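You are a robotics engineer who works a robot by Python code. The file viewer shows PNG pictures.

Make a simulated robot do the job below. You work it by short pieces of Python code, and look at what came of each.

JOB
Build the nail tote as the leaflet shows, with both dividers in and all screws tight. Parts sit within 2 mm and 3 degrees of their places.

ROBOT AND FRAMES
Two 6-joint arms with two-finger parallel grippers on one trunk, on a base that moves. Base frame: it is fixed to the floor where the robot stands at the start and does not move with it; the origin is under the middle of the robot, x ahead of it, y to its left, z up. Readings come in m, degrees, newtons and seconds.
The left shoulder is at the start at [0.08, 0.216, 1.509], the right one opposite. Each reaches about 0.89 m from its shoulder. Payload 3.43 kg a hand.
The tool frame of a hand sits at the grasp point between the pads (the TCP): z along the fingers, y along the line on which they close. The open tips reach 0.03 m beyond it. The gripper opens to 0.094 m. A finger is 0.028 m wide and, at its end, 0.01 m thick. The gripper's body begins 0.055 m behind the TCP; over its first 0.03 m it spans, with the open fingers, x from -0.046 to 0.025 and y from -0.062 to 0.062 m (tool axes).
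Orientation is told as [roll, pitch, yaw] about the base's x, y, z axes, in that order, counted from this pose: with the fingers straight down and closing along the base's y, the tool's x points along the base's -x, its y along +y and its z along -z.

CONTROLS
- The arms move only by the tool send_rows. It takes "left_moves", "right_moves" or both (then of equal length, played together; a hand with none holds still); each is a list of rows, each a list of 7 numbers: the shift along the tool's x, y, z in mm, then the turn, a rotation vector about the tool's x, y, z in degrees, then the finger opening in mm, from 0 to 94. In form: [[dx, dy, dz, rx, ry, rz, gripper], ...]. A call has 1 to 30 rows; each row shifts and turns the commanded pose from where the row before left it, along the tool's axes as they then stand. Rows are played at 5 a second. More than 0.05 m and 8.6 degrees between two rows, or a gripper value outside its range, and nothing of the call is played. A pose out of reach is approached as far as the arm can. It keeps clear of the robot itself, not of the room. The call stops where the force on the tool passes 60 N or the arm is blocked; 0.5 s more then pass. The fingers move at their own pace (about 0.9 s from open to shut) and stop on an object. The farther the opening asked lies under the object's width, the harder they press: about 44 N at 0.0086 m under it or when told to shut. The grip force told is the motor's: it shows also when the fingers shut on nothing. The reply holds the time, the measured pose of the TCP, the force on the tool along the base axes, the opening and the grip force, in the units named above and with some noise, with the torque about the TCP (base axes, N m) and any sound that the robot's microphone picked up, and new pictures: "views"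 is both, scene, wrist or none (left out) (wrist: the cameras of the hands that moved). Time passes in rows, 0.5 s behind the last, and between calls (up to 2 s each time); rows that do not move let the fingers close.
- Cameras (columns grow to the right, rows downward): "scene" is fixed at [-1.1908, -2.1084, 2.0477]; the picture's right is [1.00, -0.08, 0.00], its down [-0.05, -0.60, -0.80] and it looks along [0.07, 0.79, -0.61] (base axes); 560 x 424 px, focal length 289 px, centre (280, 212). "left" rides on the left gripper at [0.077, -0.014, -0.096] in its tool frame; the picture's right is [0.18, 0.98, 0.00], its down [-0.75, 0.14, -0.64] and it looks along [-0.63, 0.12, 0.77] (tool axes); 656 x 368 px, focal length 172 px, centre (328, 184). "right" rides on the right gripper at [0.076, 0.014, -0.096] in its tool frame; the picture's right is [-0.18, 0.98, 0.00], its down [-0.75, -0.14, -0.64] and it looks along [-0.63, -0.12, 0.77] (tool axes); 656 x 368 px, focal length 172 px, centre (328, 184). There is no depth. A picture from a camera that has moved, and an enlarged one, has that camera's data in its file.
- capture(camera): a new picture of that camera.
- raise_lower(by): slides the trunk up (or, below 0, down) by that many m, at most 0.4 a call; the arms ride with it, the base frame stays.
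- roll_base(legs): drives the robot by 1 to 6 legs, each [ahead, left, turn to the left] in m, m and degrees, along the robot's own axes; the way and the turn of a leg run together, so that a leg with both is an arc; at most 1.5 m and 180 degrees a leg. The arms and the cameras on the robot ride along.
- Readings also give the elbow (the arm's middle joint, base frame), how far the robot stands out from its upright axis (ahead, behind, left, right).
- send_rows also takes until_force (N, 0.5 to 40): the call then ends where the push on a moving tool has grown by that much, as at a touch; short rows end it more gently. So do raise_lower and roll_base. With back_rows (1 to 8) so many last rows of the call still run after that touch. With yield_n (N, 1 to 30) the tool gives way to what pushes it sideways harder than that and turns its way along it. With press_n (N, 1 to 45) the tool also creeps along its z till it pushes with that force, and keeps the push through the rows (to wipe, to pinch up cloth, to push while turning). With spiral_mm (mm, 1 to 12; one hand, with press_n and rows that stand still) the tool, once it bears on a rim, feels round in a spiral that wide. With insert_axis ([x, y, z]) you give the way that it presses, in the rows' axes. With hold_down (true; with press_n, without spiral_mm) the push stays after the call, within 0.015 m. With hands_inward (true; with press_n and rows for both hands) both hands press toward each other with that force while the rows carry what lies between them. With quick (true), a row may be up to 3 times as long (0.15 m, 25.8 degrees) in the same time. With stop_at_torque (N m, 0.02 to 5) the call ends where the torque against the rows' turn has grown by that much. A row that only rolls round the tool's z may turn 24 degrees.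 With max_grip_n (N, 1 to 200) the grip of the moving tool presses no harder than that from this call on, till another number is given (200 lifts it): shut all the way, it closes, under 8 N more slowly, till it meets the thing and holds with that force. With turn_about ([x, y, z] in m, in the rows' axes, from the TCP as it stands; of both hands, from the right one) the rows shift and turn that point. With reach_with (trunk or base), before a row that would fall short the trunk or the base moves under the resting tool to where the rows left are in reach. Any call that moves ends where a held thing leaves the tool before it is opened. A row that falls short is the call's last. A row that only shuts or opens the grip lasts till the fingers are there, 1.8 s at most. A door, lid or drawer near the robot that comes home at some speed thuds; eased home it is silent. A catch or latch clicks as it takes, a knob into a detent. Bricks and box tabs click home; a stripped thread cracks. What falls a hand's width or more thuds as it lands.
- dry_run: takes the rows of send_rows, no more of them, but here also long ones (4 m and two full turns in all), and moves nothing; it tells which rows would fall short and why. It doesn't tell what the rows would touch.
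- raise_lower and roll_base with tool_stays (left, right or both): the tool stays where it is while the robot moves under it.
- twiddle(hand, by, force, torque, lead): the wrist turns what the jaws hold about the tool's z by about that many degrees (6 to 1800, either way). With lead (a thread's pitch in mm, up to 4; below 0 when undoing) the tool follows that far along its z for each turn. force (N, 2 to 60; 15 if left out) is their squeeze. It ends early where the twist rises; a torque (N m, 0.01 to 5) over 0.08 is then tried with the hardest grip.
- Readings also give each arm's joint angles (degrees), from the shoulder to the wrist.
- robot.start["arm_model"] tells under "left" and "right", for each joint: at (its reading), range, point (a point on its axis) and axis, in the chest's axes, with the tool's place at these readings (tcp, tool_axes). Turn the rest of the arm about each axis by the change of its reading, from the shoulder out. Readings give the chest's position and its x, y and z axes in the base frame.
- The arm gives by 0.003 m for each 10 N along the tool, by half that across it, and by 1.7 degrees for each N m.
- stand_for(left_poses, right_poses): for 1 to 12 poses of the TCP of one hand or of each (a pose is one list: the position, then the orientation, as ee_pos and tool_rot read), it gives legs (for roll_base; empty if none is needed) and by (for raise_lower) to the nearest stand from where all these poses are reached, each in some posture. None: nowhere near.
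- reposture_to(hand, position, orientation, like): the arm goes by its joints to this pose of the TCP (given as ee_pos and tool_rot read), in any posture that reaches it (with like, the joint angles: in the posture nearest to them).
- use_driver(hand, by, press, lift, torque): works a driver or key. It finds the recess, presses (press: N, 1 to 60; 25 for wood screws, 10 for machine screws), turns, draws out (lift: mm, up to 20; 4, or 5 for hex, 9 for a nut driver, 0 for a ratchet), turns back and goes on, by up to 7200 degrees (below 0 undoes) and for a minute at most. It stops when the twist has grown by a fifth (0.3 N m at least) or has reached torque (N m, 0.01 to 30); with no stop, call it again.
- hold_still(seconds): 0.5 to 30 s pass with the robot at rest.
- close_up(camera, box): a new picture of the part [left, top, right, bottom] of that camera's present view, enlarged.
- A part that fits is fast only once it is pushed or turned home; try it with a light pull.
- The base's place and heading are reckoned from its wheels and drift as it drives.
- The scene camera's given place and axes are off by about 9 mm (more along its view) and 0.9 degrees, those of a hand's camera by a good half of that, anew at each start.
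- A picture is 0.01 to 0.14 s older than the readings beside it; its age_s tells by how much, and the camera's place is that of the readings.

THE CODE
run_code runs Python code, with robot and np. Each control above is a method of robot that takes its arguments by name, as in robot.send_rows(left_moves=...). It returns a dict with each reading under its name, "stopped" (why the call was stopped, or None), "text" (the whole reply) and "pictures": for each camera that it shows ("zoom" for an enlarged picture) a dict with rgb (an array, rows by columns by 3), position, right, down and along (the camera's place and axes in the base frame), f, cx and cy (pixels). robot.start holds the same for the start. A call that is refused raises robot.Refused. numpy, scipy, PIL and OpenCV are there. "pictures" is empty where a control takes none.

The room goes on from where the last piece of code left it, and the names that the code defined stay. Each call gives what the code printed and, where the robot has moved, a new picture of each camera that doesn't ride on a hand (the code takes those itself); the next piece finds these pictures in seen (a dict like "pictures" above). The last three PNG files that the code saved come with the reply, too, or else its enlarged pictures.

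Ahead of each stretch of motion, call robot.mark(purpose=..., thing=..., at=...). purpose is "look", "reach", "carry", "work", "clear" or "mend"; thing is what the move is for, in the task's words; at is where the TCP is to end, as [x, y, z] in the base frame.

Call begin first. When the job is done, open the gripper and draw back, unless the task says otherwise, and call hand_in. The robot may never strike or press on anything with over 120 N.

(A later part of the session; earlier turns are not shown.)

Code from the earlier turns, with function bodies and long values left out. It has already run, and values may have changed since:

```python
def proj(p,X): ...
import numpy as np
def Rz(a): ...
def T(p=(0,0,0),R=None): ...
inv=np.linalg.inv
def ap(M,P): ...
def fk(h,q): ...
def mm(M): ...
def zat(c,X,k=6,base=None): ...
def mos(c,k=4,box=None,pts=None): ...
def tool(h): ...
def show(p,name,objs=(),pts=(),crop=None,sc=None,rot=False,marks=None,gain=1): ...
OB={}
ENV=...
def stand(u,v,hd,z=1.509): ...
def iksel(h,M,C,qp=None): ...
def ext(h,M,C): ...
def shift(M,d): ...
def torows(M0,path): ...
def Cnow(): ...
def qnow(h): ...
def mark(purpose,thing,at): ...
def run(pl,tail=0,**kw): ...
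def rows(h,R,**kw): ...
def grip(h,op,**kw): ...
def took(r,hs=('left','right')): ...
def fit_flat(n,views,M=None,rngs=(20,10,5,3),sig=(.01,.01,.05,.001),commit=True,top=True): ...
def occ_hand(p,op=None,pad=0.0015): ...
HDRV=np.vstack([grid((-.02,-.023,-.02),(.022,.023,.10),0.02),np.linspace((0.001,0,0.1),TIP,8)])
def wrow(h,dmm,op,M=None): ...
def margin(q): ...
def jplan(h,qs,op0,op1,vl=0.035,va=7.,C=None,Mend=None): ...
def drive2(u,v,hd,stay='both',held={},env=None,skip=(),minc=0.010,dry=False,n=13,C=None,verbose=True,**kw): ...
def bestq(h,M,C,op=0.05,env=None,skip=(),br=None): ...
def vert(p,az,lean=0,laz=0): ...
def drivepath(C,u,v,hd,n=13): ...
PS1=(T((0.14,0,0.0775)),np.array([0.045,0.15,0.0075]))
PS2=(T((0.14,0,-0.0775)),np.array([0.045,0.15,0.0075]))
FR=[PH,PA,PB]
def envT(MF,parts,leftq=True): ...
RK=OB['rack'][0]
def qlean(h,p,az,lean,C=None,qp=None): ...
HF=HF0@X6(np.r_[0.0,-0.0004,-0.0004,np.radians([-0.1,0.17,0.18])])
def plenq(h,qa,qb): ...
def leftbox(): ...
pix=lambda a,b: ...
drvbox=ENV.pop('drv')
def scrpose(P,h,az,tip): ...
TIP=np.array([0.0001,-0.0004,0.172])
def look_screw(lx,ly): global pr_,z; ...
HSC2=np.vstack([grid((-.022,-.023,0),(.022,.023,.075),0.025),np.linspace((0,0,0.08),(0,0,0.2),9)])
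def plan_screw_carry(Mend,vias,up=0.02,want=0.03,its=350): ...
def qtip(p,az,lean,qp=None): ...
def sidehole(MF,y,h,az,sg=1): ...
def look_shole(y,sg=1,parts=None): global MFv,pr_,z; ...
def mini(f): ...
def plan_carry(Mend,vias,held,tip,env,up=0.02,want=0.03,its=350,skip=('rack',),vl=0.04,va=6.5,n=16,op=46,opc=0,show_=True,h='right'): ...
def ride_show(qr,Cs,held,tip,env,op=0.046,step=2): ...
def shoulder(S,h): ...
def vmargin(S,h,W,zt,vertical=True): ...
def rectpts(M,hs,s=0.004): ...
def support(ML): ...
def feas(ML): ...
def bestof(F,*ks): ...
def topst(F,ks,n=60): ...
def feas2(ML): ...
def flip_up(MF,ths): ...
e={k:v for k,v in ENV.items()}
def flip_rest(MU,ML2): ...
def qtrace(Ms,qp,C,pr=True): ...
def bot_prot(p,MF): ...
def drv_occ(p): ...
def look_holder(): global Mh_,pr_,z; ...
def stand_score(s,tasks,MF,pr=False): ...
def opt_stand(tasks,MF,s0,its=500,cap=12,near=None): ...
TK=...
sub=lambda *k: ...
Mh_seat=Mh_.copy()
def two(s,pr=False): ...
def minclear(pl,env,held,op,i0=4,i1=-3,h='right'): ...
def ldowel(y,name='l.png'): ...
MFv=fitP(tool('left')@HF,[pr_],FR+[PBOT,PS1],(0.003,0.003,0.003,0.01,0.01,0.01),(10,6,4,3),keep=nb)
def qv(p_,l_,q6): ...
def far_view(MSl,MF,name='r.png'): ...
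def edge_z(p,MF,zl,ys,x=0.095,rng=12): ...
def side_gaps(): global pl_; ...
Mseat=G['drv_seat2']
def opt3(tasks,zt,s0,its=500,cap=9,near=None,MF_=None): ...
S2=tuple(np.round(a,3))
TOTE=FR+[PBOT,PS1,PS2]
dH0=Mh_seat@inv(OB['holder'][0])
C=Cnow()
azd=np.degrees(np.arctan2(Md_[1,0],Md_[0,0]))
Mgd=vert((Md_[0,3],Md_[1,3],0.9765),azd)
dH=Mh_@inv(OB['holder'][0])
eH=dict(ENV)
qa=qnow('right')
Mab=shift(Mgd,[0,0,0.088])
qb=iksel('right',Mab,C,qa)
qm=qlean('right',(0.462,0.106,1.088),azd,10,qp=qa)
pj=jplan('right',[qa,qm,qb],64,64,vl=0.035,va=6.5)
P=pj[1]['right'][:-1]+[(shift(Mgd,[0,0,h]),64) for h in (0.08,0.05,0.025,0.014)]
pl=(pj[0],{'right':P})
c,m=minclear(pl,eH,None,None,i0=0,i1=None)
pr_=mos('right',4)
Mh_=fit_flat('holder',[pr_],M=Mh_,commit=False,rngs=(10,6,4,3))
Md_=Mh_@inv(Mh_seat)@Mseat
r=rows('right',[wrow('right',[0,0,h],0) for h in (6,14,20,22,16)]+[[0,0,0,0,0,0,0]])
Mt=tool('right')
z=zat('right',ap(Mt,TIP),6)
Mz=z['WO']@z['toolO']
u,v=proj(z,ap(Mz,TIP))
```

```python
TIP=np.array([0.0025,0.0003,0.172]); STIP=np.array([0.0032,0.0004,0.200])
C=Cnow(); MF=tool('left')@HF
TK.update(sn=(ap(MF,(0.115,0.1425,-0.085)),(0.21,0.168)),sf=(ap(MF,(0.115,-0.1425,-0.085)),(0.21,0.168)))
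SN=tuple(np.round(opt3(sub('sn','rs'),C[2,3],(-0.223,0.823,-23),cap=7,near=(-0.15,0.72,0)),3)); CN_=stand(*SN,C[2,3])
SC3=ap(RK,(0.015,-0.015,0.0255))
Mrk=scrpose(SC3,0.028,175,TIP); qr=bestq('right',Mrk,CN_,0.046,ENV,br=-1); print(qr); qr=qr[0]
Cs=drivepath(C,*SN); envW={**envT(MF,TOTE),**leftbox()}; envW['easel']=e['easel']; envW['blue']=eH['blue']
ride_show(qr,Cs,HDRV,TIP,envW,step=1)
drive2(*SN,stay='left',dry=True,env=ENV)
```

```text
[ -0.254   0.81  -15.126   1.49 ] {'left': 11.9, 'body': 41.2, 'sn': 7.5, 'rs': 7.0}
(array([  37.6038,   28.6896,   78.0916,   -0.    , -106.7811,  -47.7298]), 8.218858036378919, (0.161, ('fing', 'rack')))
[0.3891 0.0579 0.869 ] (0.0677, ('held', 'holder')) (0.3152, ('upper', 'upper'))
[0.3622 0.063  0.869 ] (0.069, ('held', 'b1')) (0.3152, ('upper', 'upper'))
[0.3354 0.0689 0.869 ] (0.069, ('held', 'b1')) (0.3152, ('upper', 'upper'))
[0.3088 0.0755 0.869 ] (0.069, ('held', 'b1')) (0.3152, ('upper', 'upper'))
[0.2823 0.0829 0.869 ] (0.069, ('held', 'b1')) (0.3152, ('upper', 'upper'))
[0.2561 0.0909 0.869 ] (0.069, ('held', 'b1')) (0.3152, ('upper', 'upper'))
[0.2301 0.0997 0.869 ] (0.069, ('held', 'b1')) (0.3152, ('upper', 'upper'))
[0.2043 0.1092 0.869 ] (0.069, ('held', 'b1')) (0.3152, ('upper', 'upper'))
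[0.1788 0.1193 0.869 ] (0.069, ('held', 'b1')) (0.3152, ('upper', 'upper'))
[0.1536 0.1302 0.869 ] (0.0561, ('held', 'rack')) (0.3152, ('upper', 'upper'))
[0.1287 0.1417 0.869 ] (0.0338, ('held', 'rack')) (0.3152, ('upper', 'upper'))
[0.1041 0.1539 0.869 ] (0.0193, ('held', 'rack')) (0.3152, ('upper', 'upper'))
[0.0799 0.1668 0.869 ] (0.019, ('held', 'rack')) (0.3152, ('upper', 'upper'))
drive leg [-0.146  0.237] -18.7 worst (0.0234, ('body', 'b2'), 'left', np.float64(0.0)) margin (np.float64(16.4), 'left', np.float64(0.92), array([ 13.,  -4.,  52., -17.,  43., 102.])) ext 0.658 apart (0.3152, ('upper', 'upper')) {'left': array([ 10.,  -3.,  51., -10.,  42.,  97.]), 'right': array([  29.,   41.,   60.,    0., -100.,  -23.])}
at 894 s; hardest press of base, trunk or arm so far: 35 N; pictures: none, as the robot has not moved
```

```python
Mride=C@fk('right',qr)[3]; qa=qnow('right'); qm=(qa+qr)/2; Mm=C@fk('right',qm)[3]; Mm=shift(Mm,[0,0,0.886-ap(Mm,TIP)[2]]); qm=iksel('right',Mm,C,qm)
pl=jplan('right',[qa,qm,qr],0,0,vl=0.035,va=6.5)
envW['holder']=(Mh_,OB['holder'][1]); c,m=minclear(pl,envW,HDRV,46,i0=0,i1=None); assert c>0.01 and m>2
mark('reach','first screw for the back side',scrpose(SC3,0.01,175,TIP)[:3,3])
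r=run(pl,tail=1); assert not r['stopped']
r=drive2(*SN,stay='left',held={'right':HDRV},env=ENV); print(r['stopped'],[l for l in r['text'].split('\n') if 'reach' in l])
print(mm(tool('left')@HF))
t=look_screw(0.015,-0.015)
```

```text
[13, 15, 27, 48, 60] margin 8.2
t 895.3 stopped: None | chest z 1.4897
   right tcp [ 392.3   57.8 1040.4] F [-0.6  0.3 -3. ] Tq [-0.01 -0.02 -0.03] w 46.2 g 43.3 q [  38.   29.   78.    0. -107.  -48.]
drive leg [-0.146  0.238] -18.7 worst (0.0186, ('held', 'rack'), 'right', np.float64(1.0)) margin (np.float64(16.4), 'left', np.float64(0.92), array([ 13.,  -4.,  52., -17.,  43., 102.])) ext 0.658 apart (0.3152, ('upper', 'upper')) {'left': array([ 10.,  -3.,  51., -10.,  42.,  97.]), 'right': array([  38.,   29.,   78.,    0., -107.,  -48.])}
t 901.2 stopped: None | chest z 1.49
   left tcp [305.3 933.8 885.5] F [-0.4  1.1 -5.5] Tq [-0.04 -0.04 -0.07] w 22.0 g 44.1 q [ 10.  -3.  51. -10.  42.  97.]
   right tcp [  86.6  163.6 1040.3] F [ 1.3  0.2 -2.8] Tq [-0.02  0.02 -0.02] w 46.2 g 43.6 q [  38.   29.   78.    0. -107.  -48.]
   base now [-254.79  804.78 1490.     -0.03    0.04  -14.75]
None []
[ 291.03  935.71  885.59 -179.06   18.08    0.34]
fit n 100 median px 0.07 inliers 0.99
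rack [ 64.8  186.06 815.69   0.     0.    -0.22] moved [-0.1   4.25 -0.12  0.16] sd [0.02 0.04 0.02 0.11]
head in tool [  7.    6.5 199.2] tilt [0.12 0.09]
at 901 s; hardest press of base, trunk or arm so far: 35 N; pictures: scene, r.png
```

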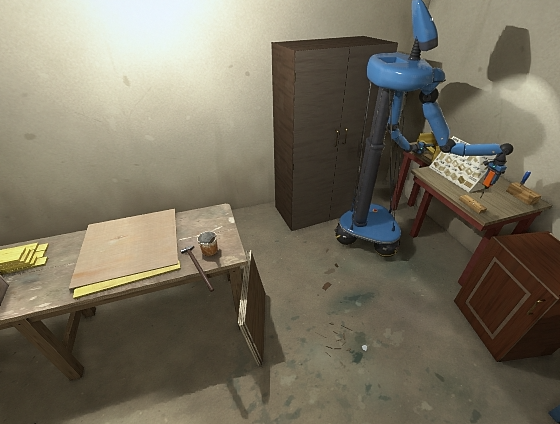

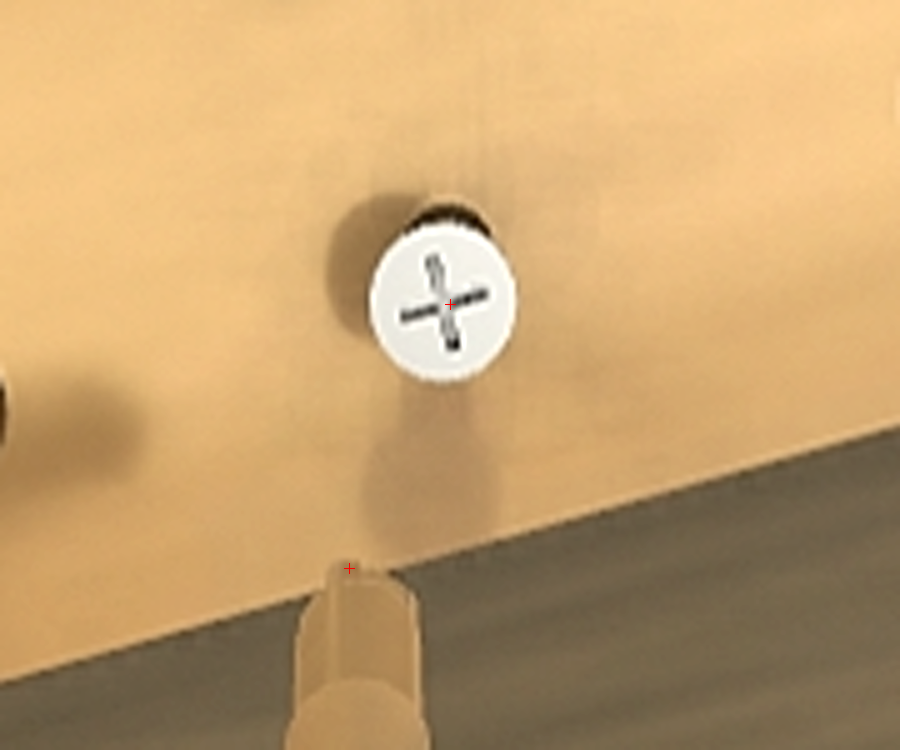

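```python
rows('right',[[3.0,3.6,10,0,0,0,0],[1.3,1.4,8.5,0,0,0,0],[0,0,0,0,0,0,0]])
t=look_screw(0.015,-0.015)
```

```text
t 902.8 stopped: None | chest z 1.4904
   right tcp [  82.4  168.6 1021. ] F [-0.4 -0.3 -3. ] Tq [0.02 0.01 0.01] w 46.2 g 43.8 q [  38.   27.   77.    0. -104.  -48.]
fit n 100 median px 0.08 inliers 0.99
rack [ 64.81 185.62 814.97   0.     0.    -0.2 ] moved [-0.09  3.81 -0.11 -0.56] sd [0.02 0.04 0.02 0.1 ]
head in tool [  2.4   1.  180.5] tilt [0.11 0.24]
at 903 s; hardest press of base, trunk or arm so far: 35 N; pictures: scene, r.png
```

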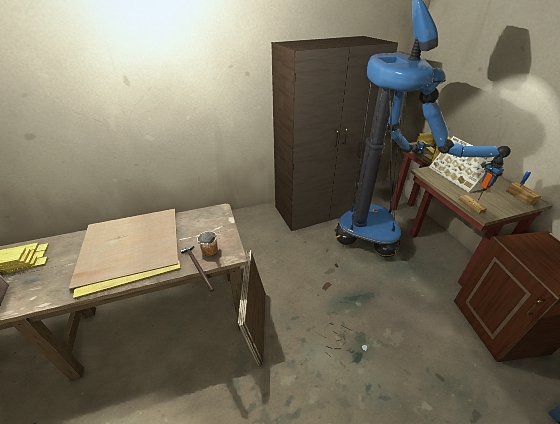

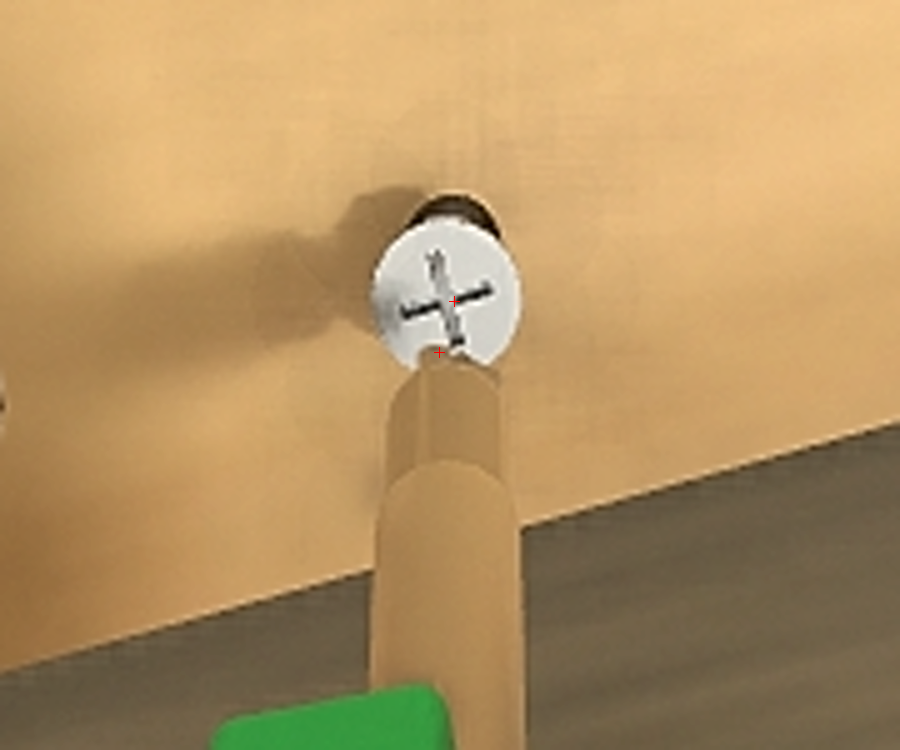

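```python
mark('work','pick up the screw on the bit',tool('right')[:3,3]+np.array([0,0,0.012]))
r=took(robot.use_driver(hand='right',by=90,press=6,lift=20),['right']); print(r['stopped'])
Mt=tool('right'); z=zat('right',ap(Mt,(0,0,0.19)),6); Mz=z['WO']@z['toolO']; u,v=proj(z,ap(Mz,(0,0,0.19)))
show(z,'r.png',pts=[ap(Mz,STIP),ap(Mz,TIP)],crop=(u-100,v-90,u+100,v+90),sc=4,gain=1.2)
C=Cnow(); MF=tool('left')@HF
envW={**envT(MF,TOTE),**leftbox()}; envW['easel']=e['easel']
Mn=sidehole(MF,0.1425,0.010,180,-1); print(np.round(iksel('right',Mn,C,np.array([-40,50,50,0,-100,25.]))))
```

```text
t 941.4 stopped: None | chest z 1.4904
   right tcp [  79.7  168.8 1029.5] F [-0.1 -0.5 -3.4] Tq [ 0.03 -0.02 -0.03] w 46.2 g 43.1 q [  38.   27.   79.   -0. -106.   18.]
   > turned: 0.0
None
[ -33.   58.   48.    0. -106.   18.]
at 941 s; hardest press of base, trunk or arm so far: 35 N; pictures: scene, r.png
```

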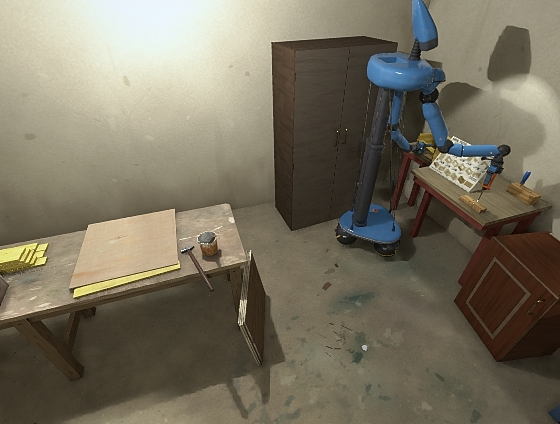

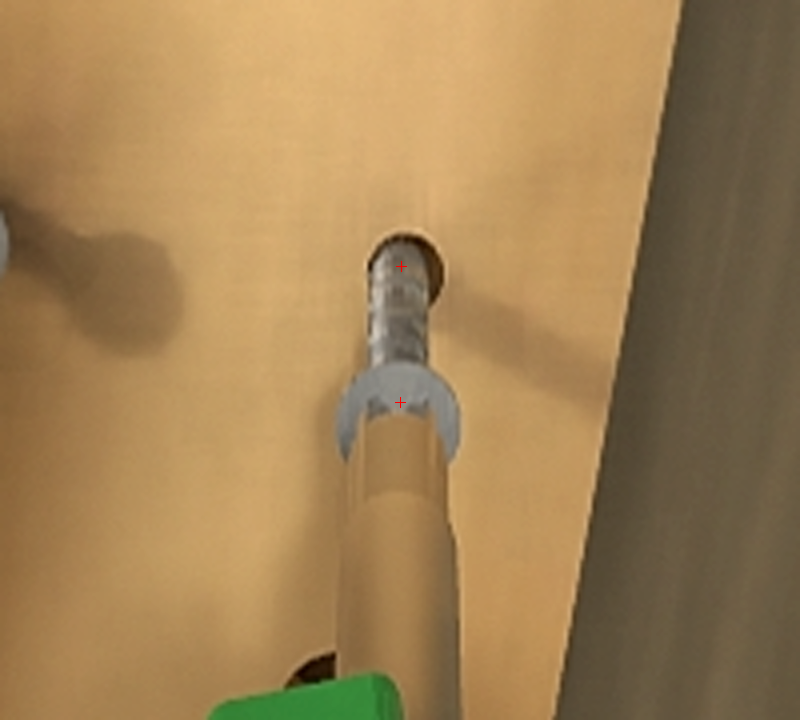

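```python
vias=[qtip((0.10,0.42,0.89),140,12),qtip((0.19,0.70,0.98),160,24),qtip((0.30,0.80,1.02),175,18)]
pl=plan_carry(Mn,vias,HSC2,STIP,envW,up=0.024,want=0.032,its=600,skip=('rack',),vl=0.035,va=5.5,n=30)
```

```text
[  38.   28.   82.   -0. -110.   18.] [ -33.   58.   48.    0. -106.   18.]
vpath cost 1.144 ends 0.053 0.010
right 30 rows; margin 2.2 (14, array([ -21.,  -11.,  145.,  -11., -110.,   25.])) max step 13 ext 0.652 clear (0.01, ('held', 't5'), 29) end q [ -33.   58.   48.    0. -106.   18.]
[0.079 0.171 0.838] lean 0 8.0 (-0.0121, ('held', 'rack'))
[0.079 0.171 0.854] lean 0 5.5 (0.0035, ('held', 'rack'))
[0.085 0.184 0.852] lean 1 5.4 (0.0025, ('held', 'rack'))
[0.095 0.211 0.853] lean 4 5.2 (0.0028, ('held', 'rack'))
[0.102 0.239 0.856] lean 6 5.0 (0.0062, ('held', 'rack'))
[0.107 0.268 0.862] lean 9 4.9 (0.0136, ('held', 'rack'))
[0.111 0.297 0.87 ] lean 11 4.7 (0.0294, ('held', 'rack'))
[0.113 0.326 0.88 ] lean 13 4.6 (0.0581, ('held', 'rack'))
[0.114 0.355 0.891] lean 15 4.5 (0.0891, ('held', 'rack'))
[0.116 0.385 0.904] lean 17 4.5 (0.0974, ('held', 'leaf'))
[0.118 0.416 0.916] lean 19 4.5 (0.1007, ('held', 'leaf'))
[0.123 0.448 0.928] lean 21 4.5 (0.1018, ('held', 'leaf'))
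[0.13  0.48  0.938] lean 23 3.7 (0.0999, ('held', 'leaf'))
[0.138 0.513 0.946] lean 24 2.4 (0.0956, ('held', 'leaf'))
[0.148 0.547 0.952] lean 25 2.2 (0.0893, ('held', 'leaf'))
[0.159 0.583 0.957] lean 26 2.8 (0.0815, ('held', 'leaf'))
[0.17  0.622 0.962] lean 28 4.1 (0.073, ('held', 'leaf'))
[0.182 0.66  0.967] lean 28 5.1 (0.0641, ('held', 'leaf'))
[0.197 0.699 0.973] lean 29 4.9 (0.0538, ('held', 'leaf'))
[0.216 0.733 0.982] lean 29 4.5 (0.0401, ('held', 'leaf'))
[0.241 0.759 0.991] lean 29 4.1 (0.0317, ('held', 'leaf'))
[0.269 0.775 0.999] lean 28 3.8 (0.0376, ('held', 'leaf'))
[0.297 0.784 1.005] lean 27 3.7 (0.0433, ('held', 'leaf'))
[0.324 0.788 1.008] lean 25 3.8 (0.0441, ('held', 'leaf'))
[0.348 0.79  1.006] lean 22 4.1 (0.0384, ('held', 't5'))
[0.369 0.79  1.   ] lean 18 4.9 (0.0318, ('held', 't5'))
[0.382 0.788 0.992] lean 13 5.9 (0.0232, ('held', 't5'))
[0.385 0.783 0.984] lean 8 7.0 (0.0158, ('held', 't5'))
[0.38  0.777 0.98 ] lean 2 8.1 (0.011, ('held', 't5'))
[0.375 0.773 0.979] lean 0 8.6 (0.01, ('held', 't5'))
30 every row is in reach
at 941 s; hardest press of base, trunk or arm so far: 35 N; pictures: scene
```

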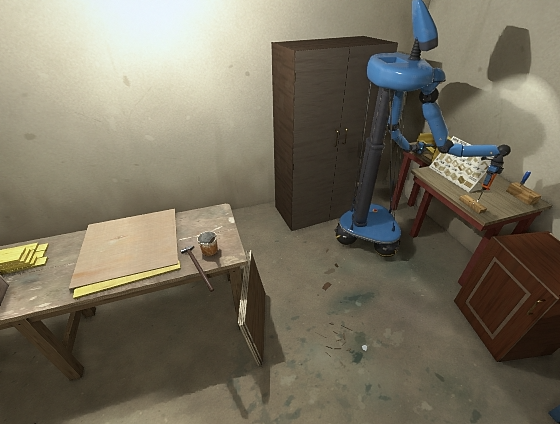

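```python
mark('carry','screw to the near hole of the back side',Mn[:3,3])
r=run(pl,tail=1); print([l for l in r['text'].split('\n') if 'reach' in l])
t=look_shole(0.1425,-1,FR+[PS1,PS2])
```

```text
t 945.2 stopped: None | chest z 1.4904
   right tcp [  74.6  608.7 1135.1] F [ 0.5 -0.8 -3.5] Tq [ 0.03  0.01 -0.01] w 46.2 g 43.8 q [ -29.  -10.  144.  -14. -110.   26.]
t 948.6 stopped: None | chest z 1.4902
   right tcp [ 381.1  773.2 1177.4] F [-0.2  0.4 -3.1] Tq [-0.03  0.03  0.  ] w 46.2 g 43.4 q [ -33.   59.   46.   -0. -106.   18.]
[]
fit n 721 median px 0.11 inliers 0.95
  delta [-0.61 -0.9  -1.63  0.04  0.1  -0.43] sd [0.01 0.03 0.05 0.02 0.01 0.01] 
hole in tool [  5.4   2.6 206.6] axis [ 0.1  -0.26]
at 949 s; hardest press of base, trunk or arm so far: 35 N; pictures: scene, l.png, r.png
```

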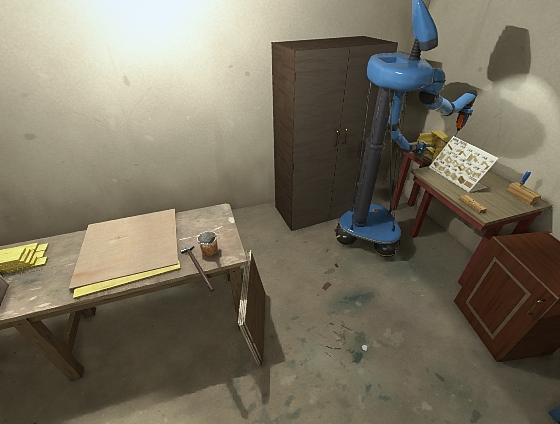

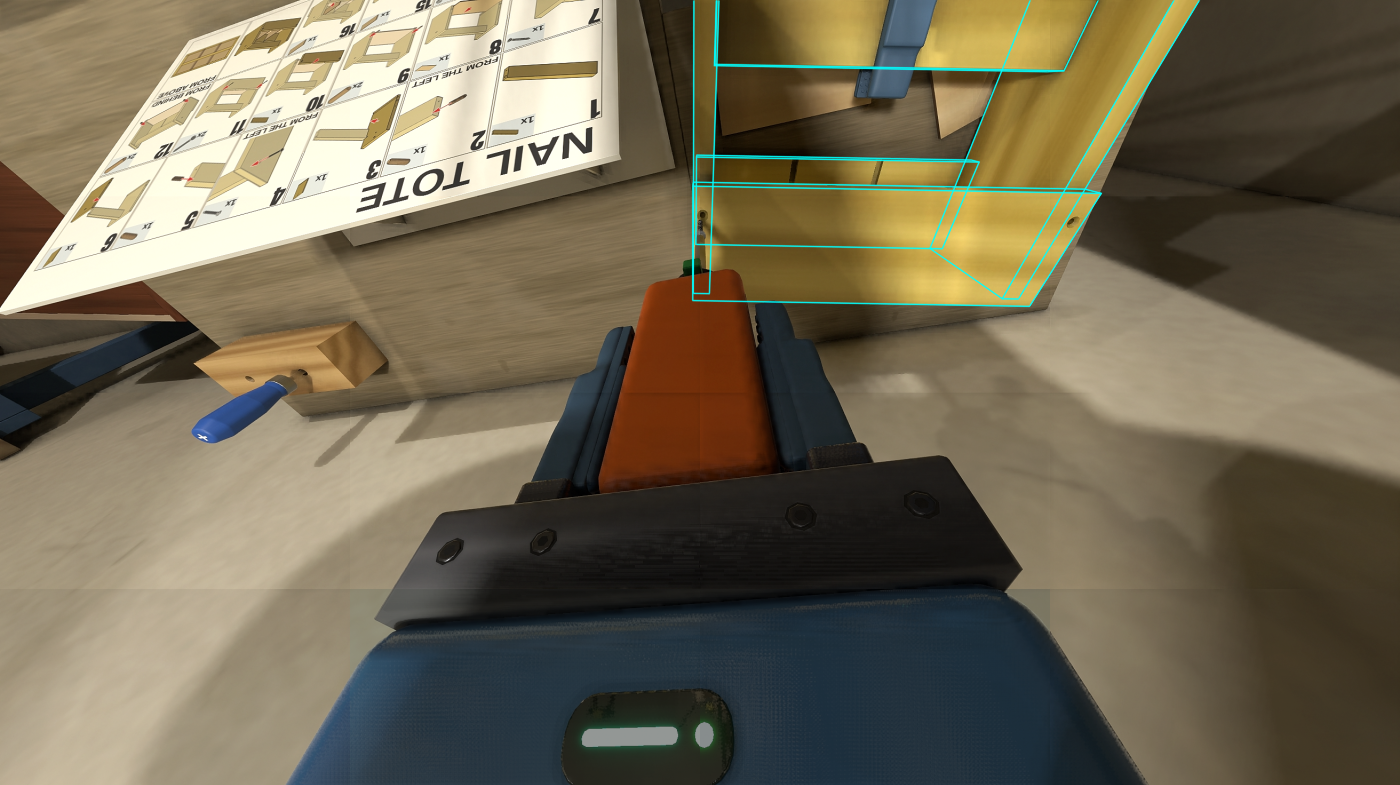

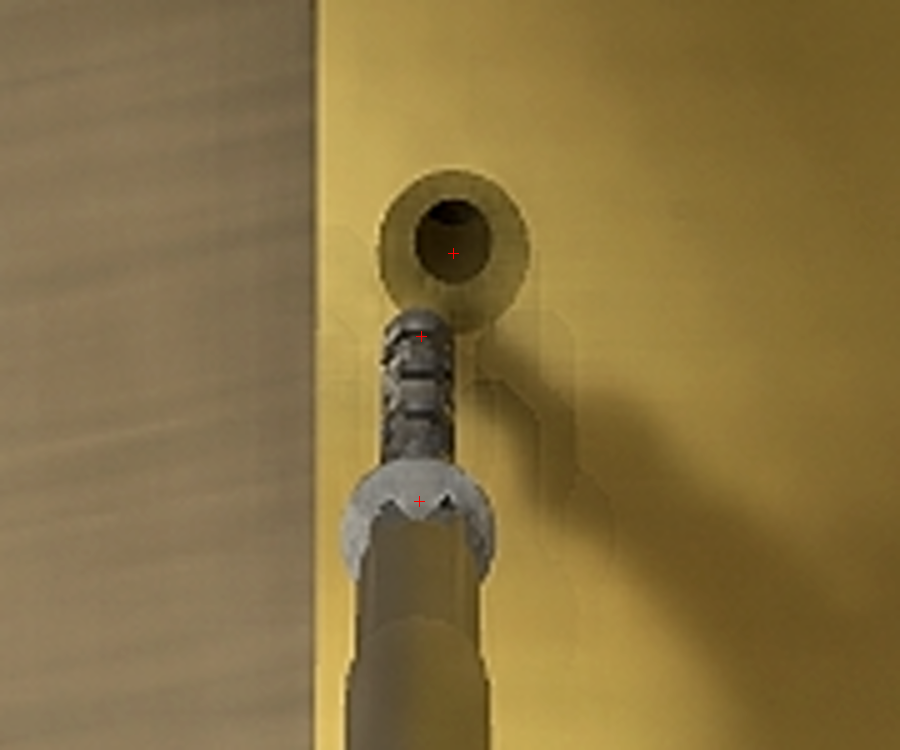

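```python
rows('right',[[2.0,2.0,-1.0,0,0,0,0],[0,0,0,0,0,0,0]])
t=look_shole(0.1425,-1,FR+[PS1,PS2])
P=ap(MFv,(0.095,0.1425,-0.07)); z=zat('right',P,6); u,v=proj(z,P)
show(z,'l.png',pts=[ap(MFv,(0.095,y,zz)) for y in (0.135,0.15) for zz in (-0.07,-0.085)],crop=(u-70,v-50,u+70,v+50),sc=6,gain=1.5)
```

```text
t 949.0 stopped: None | chest z 1.4902
   right tcp [ 378.3  775.  1179.6] F [-0.7  0.1 -3.6] Tq [-0.01  0.01  0.  ] w 46.2 g 43.5 q [ -33.   59.   47.   -0. -106.   18.]
fit n 726 median px 0.10 inliers 0.94
  delta [-1.75 -0.02 -2.88 -0.02  0.   -0.47] sd [0.01 0.03 0.05 0.02 0.01 0.01] 
hole in tool [  3.3   0.5 207.7] axis [ 0.09 -0.28]
at 949 s; hardest press of base, trunk or arm so far: 35 N; pictures: scene, r.png, l.png
```

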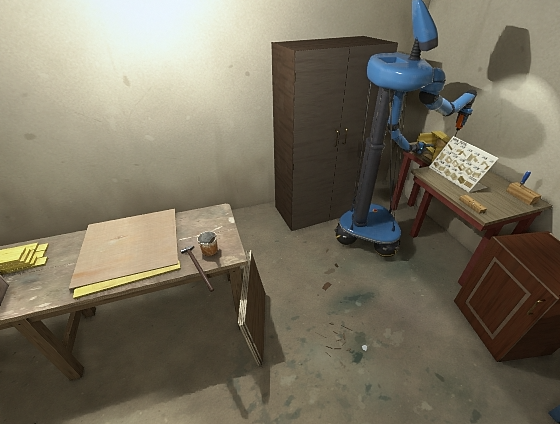

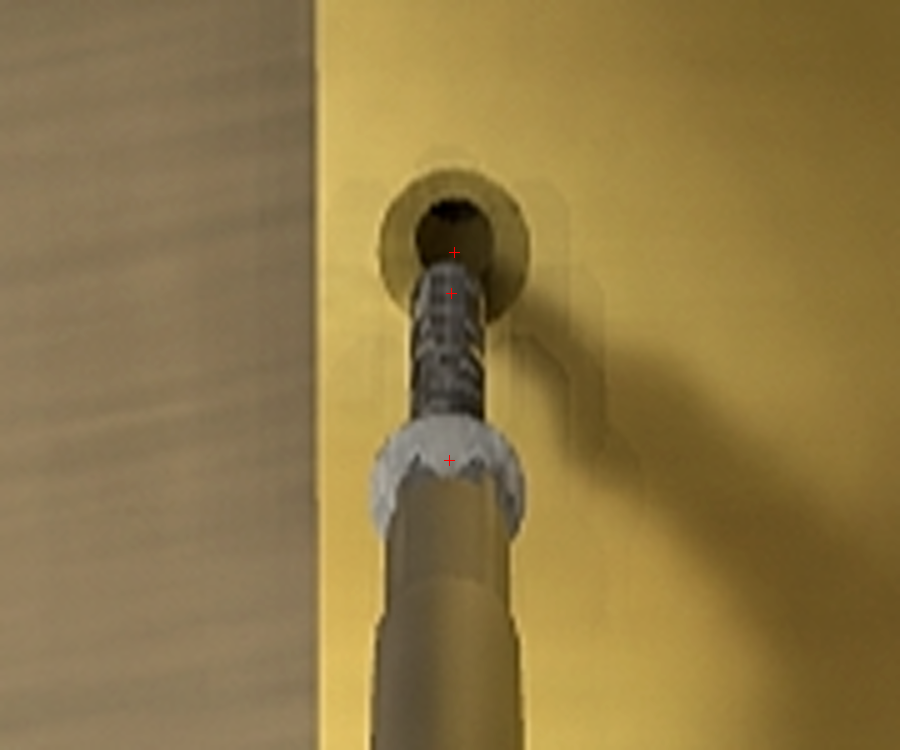

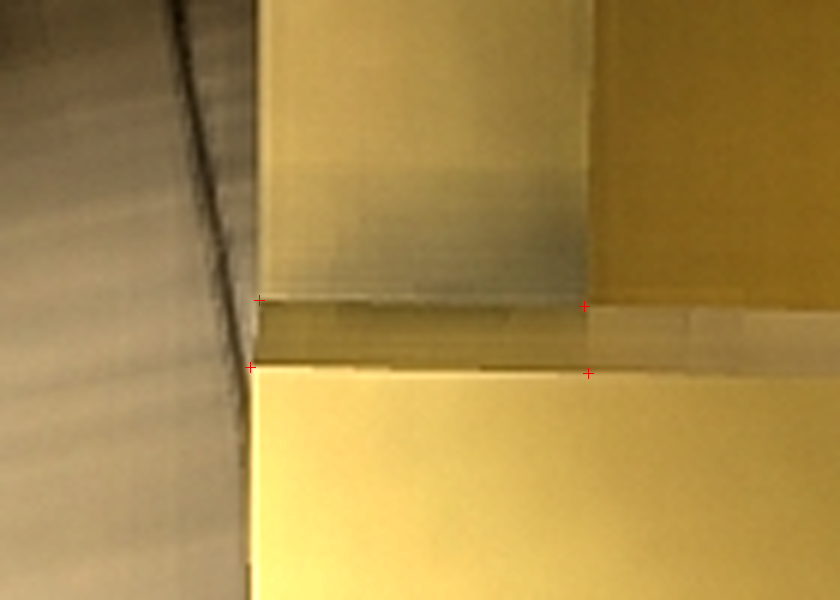

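```python
mark('work','drive the near screw of the back side',tool('right')[:3,3]-np.array([0,0,0.04]))
r=took(robot.use_driver(hand='right',by=3600,press=25,lift=15),['right','left']); print(r['stopped'])
def head_view(y,sg):
    Mt=tool('right'); P=ap(tool('left')@HF,(0.115,y,0.085*sg)); z=zat('right',P,6); u,v=proj(z,P)
    print('tip',ap(Mt,TIP),'face',P); show(z,'r.png',crop=(u-90,v-70,u+90,v+70),sc=5,gain=1.1)
head_view(0.1425,-1)
```

```text
t 976.9 stopped: the driver has come to a stand: the screw is home, or wants a harder push | chest z 1.4902
   right tcp [ 377.4  772.6 1141.4] F [-1.   1.1 -3.1] Tq [ 0.1  -0.03 -0.01] w 46.2 g 43.7 q [ -33.   56.   46.   -0. -101.   16.]
   left tcp [306.3 934.3 886.3] F [-0.8 -0.6 -4.9] Tq [-0.05 -0.03 -0.23] w 22.0 g 44.2 q [10. -3. 51. -9. 42. 97.]
   > turned: 0.0
the driver has come to a stand: the screw is home, or wants a harder push
tip [0.3767 0.7728 0.9694] face [0.3769 0.7738 0.9712]
at 977 s; hardest press of base, trunk or arm so far: 35 N; pictures: scene, r.png
```

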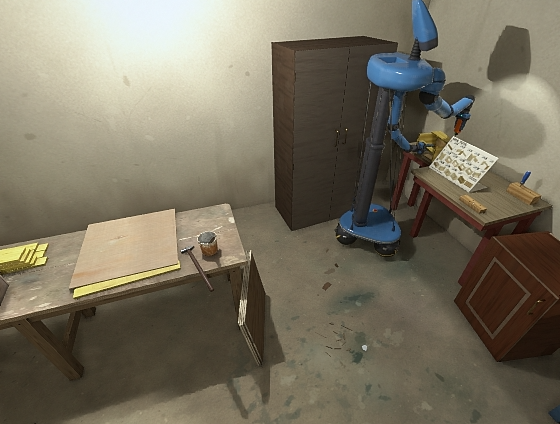

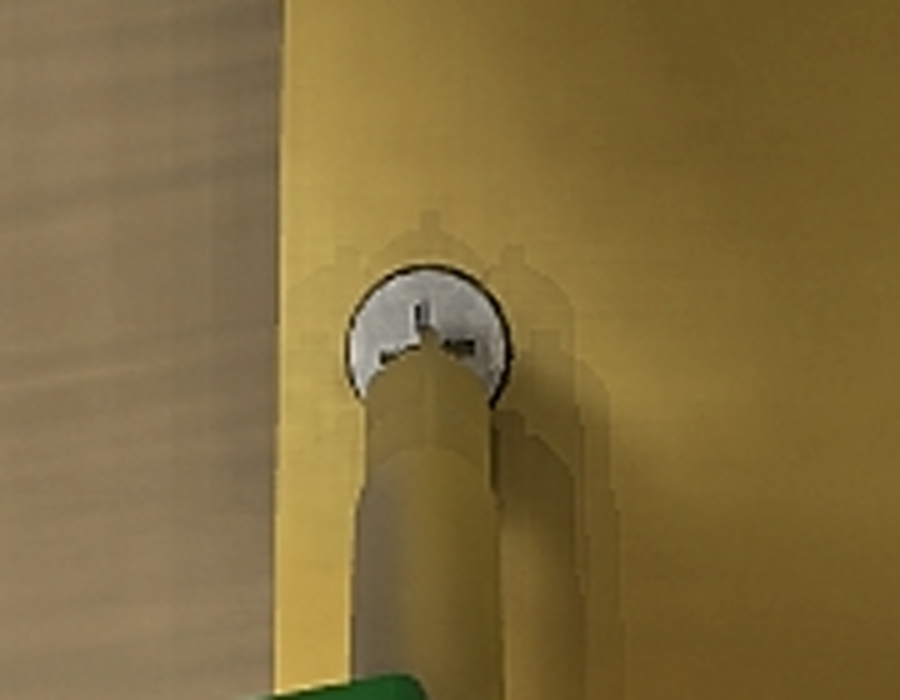

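```python
C=Cnow(); MF=tool('left')@HF
envW={**envT(MF,TOTE),**leftbox()}; envW['easel']=e['easel']; envW['leaf']=(shift(ENV['leaf'][0],[0,0.004,0]),ENV['leaf'][1])
SC4=ap(shift(RK,[0,0.004,0]),(-0.015,-0.015,0.0255))
Mend=scrpose(SC4,0.010,175,TIP)
vias=[qtip((0.29,0.80,0.985),180,20),qtip((0.17,0.66,0.94),178,26),qtip((0.08,0.40,0.88),176,14)]
pl=plan_carry(Mend,vias,HDRV,TIP,envW,up=0.018,want=0.034,its=500,skip=('rack',),vl=0.042,va=6.5,n=30,show_=False)
P=pl[1]['right']; pe=ap(Mend,TIP); P2=[]
for M_,o in P:
    t=ap(M_,TIP); d=np.hypot(*(t-pe)[:2]); zmin=pe[2]+min(0.022,0.45*d) if d<0.35 else 0
    P2.append((shift(M_,[0,0,max(0,zmin-t[2])]),o))
pl=(pl[0],{'right':P2})
c,m=minclear(pl,envW,HDRV,46,i0=5,i1=-7)
for M_,_ in P2: print(np.round(ap(M_,TIP),3),end=' ')
print(robot.dry_run(right_moves=torows(pl[0]['right'],P2)[:30])['text'])
```

```text
[ -33.   56.   49.   -0. -104.   16.] [  40.   24.   83.    0. -107.  -50.]
vpath cost 0.980 ends 0.016 0.051
right 24 rows; margin 2.1 (6, array([ -37.,   22.,  112.,    1., -113.,   28.])) max step 17 ext 0.653 clear (0.0045, ('held', 't5'), 0) end q [  40.   24.   83.    0. -107.  -50.]
24 every row is in reach
[4, 16, 23, 37, 42, 35, 41, 41, 41, 59, 78, 94, 105, 111, 111, 108, 104, 96, 83, 48, 23, 23, 11, 1] margin 2.1
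[0.377 0.773 0.976] [0.377 0.773 0.987] [0.378 0.785 0.994] [0.369 0.804 1.008] [0.345 0.813 1.019] [0.314 0.809 1.019] [0.282 0.796 1.01 ] [0.25  0.777 0.998] [0.22  0.753 0.985] [0.191 0.723 0.973] [0.164 0.689 0.962] [0.142 0.652 0.954] [0.126 0.612 0.947] [0.116 0.57  0.94 ] [0.112 0.529 0.932] [0.111 0.486 0.921] [0.11  0.444 0.909] [0.108 0.402 0.896] [0.105 0.359 0.883] [0.099 0.317 0.873] [0.09  0.274 0.873] [0.077 0.232 0.873] [0.06  0.191 0.861] [0.05  0.171 0.851] every row is in reach
at 977 s; hardest press of base, trunk or arm so far: 35 N; pictures: scene
```

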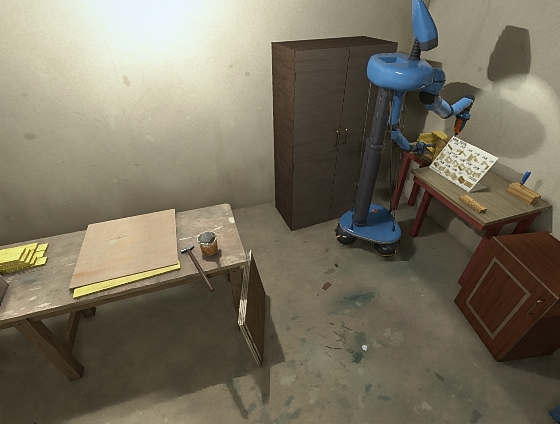

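```python
mark('reach','last screw for the back side',Mend[:3,3])
r=run(pl,tail=1); print([l for l in r['text'].split('\n') if 'reach' in l])
t=look_screw(-0.015,-0.015)
```

```text
t 982.4 stopped: None | chest z 1.4909
   right tcp [  51.9  170.3 1022.4] F [-0.2 -0.1 -3.2] Tq [ 0.05  0.02 -0.02] w 46.2 g 43.5 q [  40.   24.   83.   -0. -106.  -50.]
[]
fit n 96 median px 0.05 inliers 1.00
rack [ 63.27 183.88 815.72   0.     0.    -0.37] moved [-1.63  2.07 -0.27  0.2 ] sd [0.03 0.04 0.03 0.11]
head in tool [  2.9  -1.2 181.2] tilt [ 0.22 -0.15]
at 982 s; hardest press of base, trunk or arm so far: 35 N; pictures: scene, r.png
```

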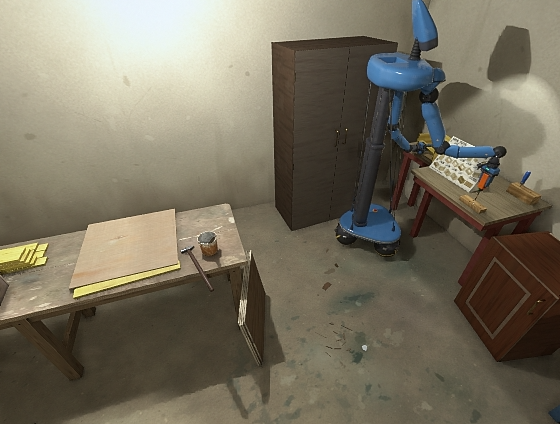

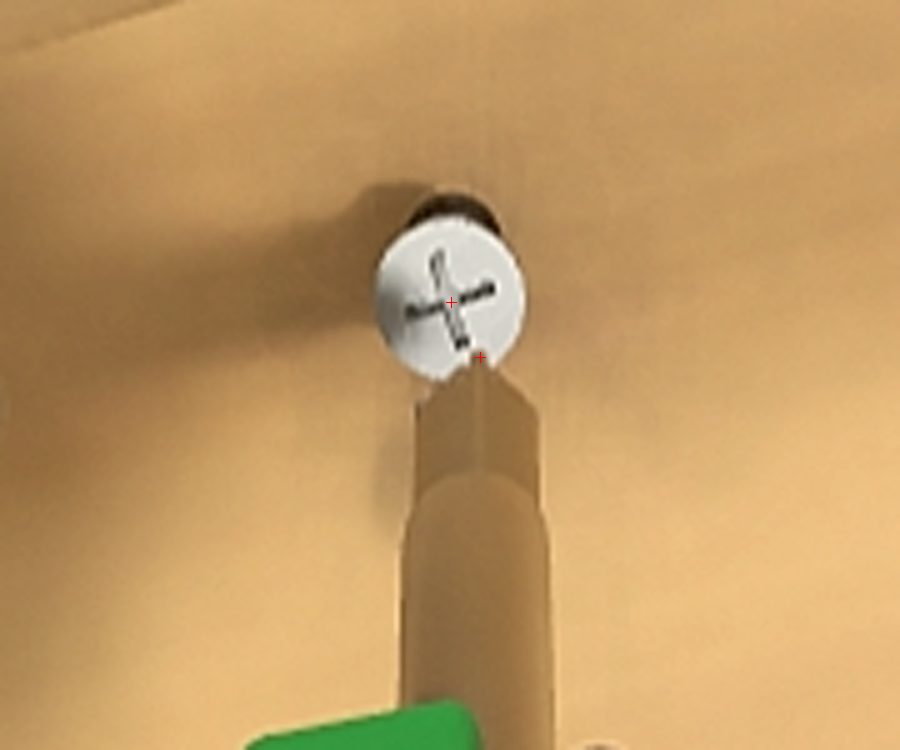

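```python
mark('work','pick up the screw on the bit',tool('right')[:3,3]+np.array([0,0,0.012]))
r=took(robot.use_driver(hand='right',by=90,press=6,lift=20),['right']); print(r['stopped'])
Mt=tool('right'); z=zat('right',ap(Mt,(0,0,0.19)),6); Mz=z['WO']@z['toolO']; u,v=proj(z,ap(Mz,(0,0,0.19)))
show(z,'r.png',pts=[ap(Mz,STIP),ap(Mz,TIP)],crop=(u-100,v-90,u+100,v+90),sc=4,gain=1.2)
C=Cnow(); MF=tool('left')@HF
TK.update(sf=(ap(MF,(0.115,-0.1425,-0.085)),(0.21,0.168)))
SF=tuple(np.round(opt3(sub('sf'),C[2,3],(-0.15,0.828,7.6),cap=7,near=(-0.2,0.75,0)),3)); CF=stand(*SF,C[2,3]); Cs=drivepath(C,*SF)
envW={**envT(MF,TOTE),**leftbox()}; envW['easel']=e['easel']; envW['leaf']=(shift(ENV['leaf'][0],[0,0.003,0]),ENV['leaf'][1])
qr=qtip((0.25,0.775,1.012),180,28); print(np.round(qr),margin(qr))
ride_show(qr,Cs,HSC2,STIP,envW)
```

```text
t 1024.6 stopped: None | chest z 1.4909
   right tcp [  49.6  169.3 1047.1] F [ 0.1 -0.3 -1.6] Tq [ 0.01 -0.05  0.01] w 46.2 g 43.7 q [  40.   24.   87.    0. -110.   16.]
   > turned: 0.0
None
[-0.155  0.813 10.561  1.491] {'left': 11.2, 'body': 7.4, 'sf': 7.0}
[ -37.   12.  130.    0. -114.   25.] 1.0441021554009495
[0.2504 0.7749 1.0124] (0.0427, ('held', 'leaf')) (0.1411, ('held', 'cam'))
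[0.2679 0.8106 1.0124] (0.0587, ('held', 't2')) (0.1293, ('held', 'body'))
[0.2827 0.8476 1.0124] (0.0663, ('held', 'lh')) (0.1047, ('held', 'body'))
[0.2947 0.8855 1.0124] (0.0663, ('held', 'lh')) (0.0897, ('held', 'body'))
[0.3039 0.9242 1.0124] (0.0663, ('held', 'lh')) (0.088, ('held', 'body'))
[0.3102 0.9635 1.0124] (0.0663, ('held', 'lh')) (0.0874, ('held', 'body'))
[0.3136 1.0032 1.0124] (0.0698, ('held', 'lh')) (0.088, ('held', 'body'))
at 1025 s; hardest press of base, trunk or arm so far: 35 N; pictures: scene, r.png
```

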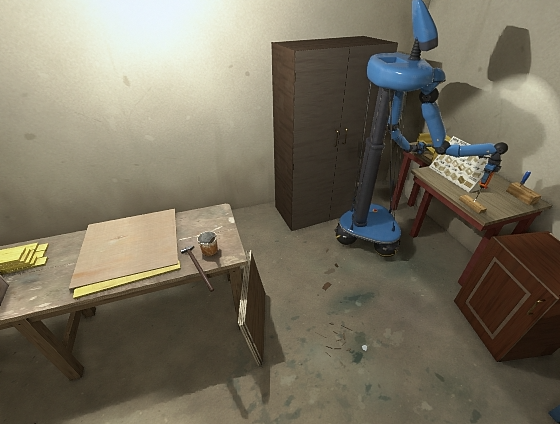

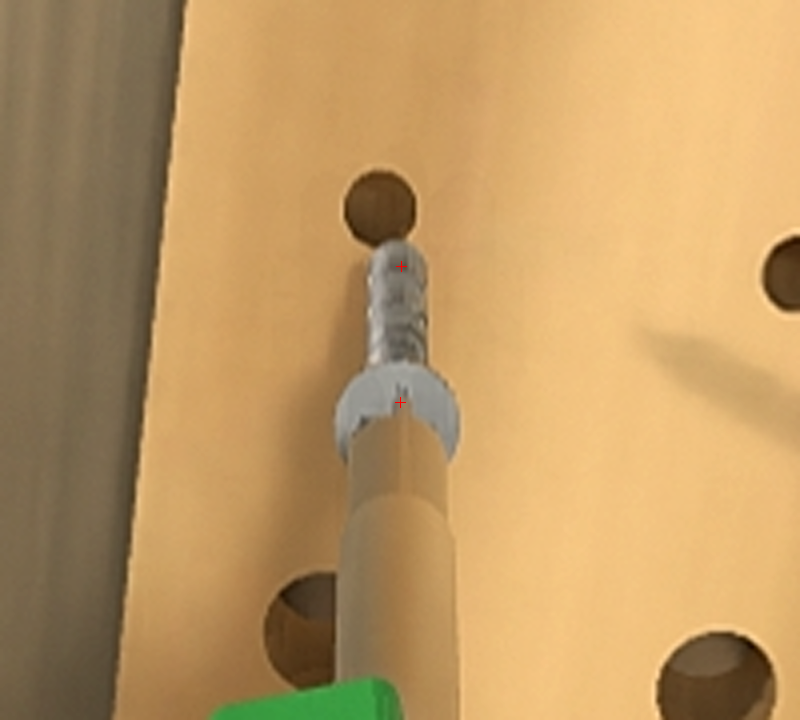

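```python
qr=qtip((0.258,0.78,1.012),180,31); print(np.round(qr),margin(qr))
Mride=C@fk('right',qr)[3]
vias=[qtip((0.08,0.38,0.89),140,12),qtip((0.14,0.60,0.95),160,26)]
pl=plan_carry(Mride,vias,HSC2,STIP,envW,up=0,want=0.035,its=400,skip=('rack',),vl=0.035,va=5.5,n=24,show_=False)
c,m=minclear(pl,{k:v for k,v in envW.items() if k!='rack'},HSC2,46,i0=0,i1=None)
print([np.round(ap(a,STIP),3).tolist() for a,_ in pl[1]['right'][:5]])
assert c>0.028 and m>1.5 and min(ap(a,STIP)[2] for a,_ in pl[1]['right'])>0.841
Mfar=sidehole(MF,-0.1425,0.010,180,-1)
mark('carry','screw to the far hole of the back side',Mfar[:3,3])
r=run(pl,tail=1); assert not r['stopped']
r=drive2(*SF,stay='left',held={'right':HSC2},env=ENV); print(r['stopped'],[l for l in r['text'].split('\n') if 'reach' in l])
C=Cnow(); MF=tool('left')@HF; print(mm(MF))
envW={**envT(MF,TOTE),**leftbox()}; envW['easel']=e['easel']
Mfar=sidehole(MF,-0.1425,0.010,180,-1)
qa=qnow('right'); qb=iksel('right',Mfar,C,qa); print(np.round(qb))
qm=qtip(ap(Mfar,STIP)*0.6+0.4*ap(tool('right'),STIP)+np.array([0,0,0.003]),180,17)
pl=jplan('right',[qa,qm,qb],0,0,vl=0.03,va=5.5)
c,m=minclear(pl,envW,HSC2,46,i0=0,i1=None)
for a,_ in pl[1]['right']: print(np.round(ap(a,STIP),3),end=' ')
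```

```text
[ -37.    9.  131.    0. -109.   26.] 5.533125472881196
[  40.   24.   87.    0. -110.   16.] [ -37.    9.  131.    0. -109.   26.]
vpath cost 0.827 ends 0.047 0.044
right 22 rows; margin 2.3 (14, array([ -23.,  -11.,  145.,   -5., -107.,   43.])) max step 8 ext 0.536 clear (0.0346, ('held', 'leaf'), 19) end q [ -37.    9.  131.    0. -109.   26.]
22 every row is in reach
[48, 52, 59, 69, 81, 91, 84, 79, 75, 73, 72, 72, 73, 74, 74, 71, 63, 53, 43, 35, 38, 44] margin 2.3
[[0.056, 0.179, 0.848], [0.068, 0.196, 0.852], [0.08, 0.216, 0.859], [0.093, 0.239, 0.868], [0.108, 0.269, 0.88]]
t 1029.5 stopped: None | chest z 1.4909
   right tcp [ 165.5  742.  1185.4] F [-1.1  0.4 -3.1] Tq [-0.02  0.03  0.  ] w 46.2 g 43.9 q [ -38.   10.  131.   -0. -110.   26.]
drive leg [0.1   0.013] 25.3 worst (0.0235, ('body', 'b2'), 'left', np.float64(0.0)) margin (np.float64(11.8), 'left', np.float64(1.0), array([-28.,  -3.,  50.,   9.,  42.,  84.])) ext 0.647 apart (0.0888, ('body', 'held')) {'left': array([-28.,  -3.,  50.,   9.,  42.,  84.]), 'right': array([ -38.,   10.,  131.,   -0., -110.,   26.])}
t 1033.6 stopped: None | chest z 1.4891
   left tcp [304.9 933.  885. ] F [ 1.4 -1.3 -5. ] Tq [-0.   -0.05 -0.42] w 22.0 g 43.9 q [-27.  -3.  50.   7.  42.  85.]
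   right tcp [ 250.7  936.9 1185.8] F [ 0.1 -0.8 -3.1] Tq [-0.01  0.01 -0.03] w 46.2 g 43.5 q [ -38.   10.  131.   -0. -110.   26.]
   base now [-155.72  813.83 1489.1    -0.03    0.06   10.46]
None []
[290.63 935.01 885.12 178.89 -18.78  -0.04]
[ -32.   59.   48.   -0. -106.   42.]
[72, 69, 63, 53, 40, 28, 20, 15, 11, 10] margin -0.2
[0.322 1.013 1.01 ] [0.334 1.017 1.006] [0.347 1.021 1.003] [0.361 1.025 1.001] [0.377 1.031 0.998] [0.394 1.039 0.994] [0.41  1.046 0.99 ] [0.424 1.052 0.984] [0.432 1.053 0.98 ] [0.433 1.051 0.98 ]
at 1034 s; hardest press of base, trunk or arm so far: 35 N; pictures: scene
```

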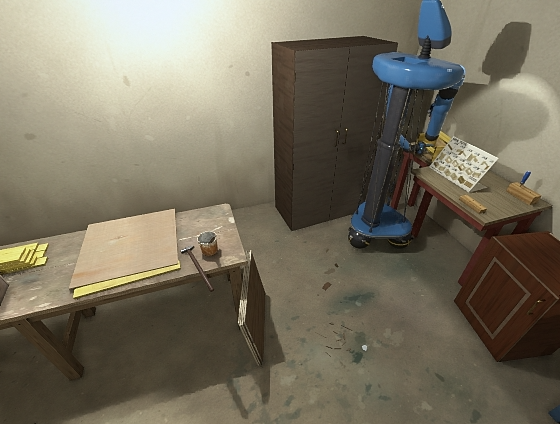

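```python
qm=qtip(ap(Mfar,STIP)*0.65+0.35*ap(tool('right'),STIP)+np.array([0,0,0.001]),180,19)
pl=jplan('right',[qa,qm,qb],0,0,vl=0.03,va=5.5)
c,m=minclear(pl,envW,HSC2,46,i0=0,i1=None); assert m>1.5 and c>0.008
r=run(pl,tail=1); print([l for l in r['text'].split('\n') if 'reach' in l])
t=look_shole(-0.1425,-1,FR+[PS1,PS2])
```

```text
[72, 70, 63, 52, 38, 26, 18, 12, 9, 9, 10] margin 2.1
t 1036.2 stopped: None | chest z 1.4905
   right tcp [ 433.4 1049.8 1180.8] F [-0.1 -0.5 -3. ] Tq [-0.01 -0.04  0.02] w 46.2 g 43.4 q [ -32.   58.   49.   -0. -107.   42.]
[]
fit n 726 median px 0.11 inliers 0.91
  delta [-1.42  0.1   0.34  0.11 -0.16 -0.23] sd [0.01 0.03 0.05 0.02 0.01 0.01] 
hole in tool [  1.8   1.5 210.3] axis [-0.23 -0.11]
at 1036 s; hardest press of base, trunk or arm so far: 35 N; pictures: scene, l.png, r.png
```

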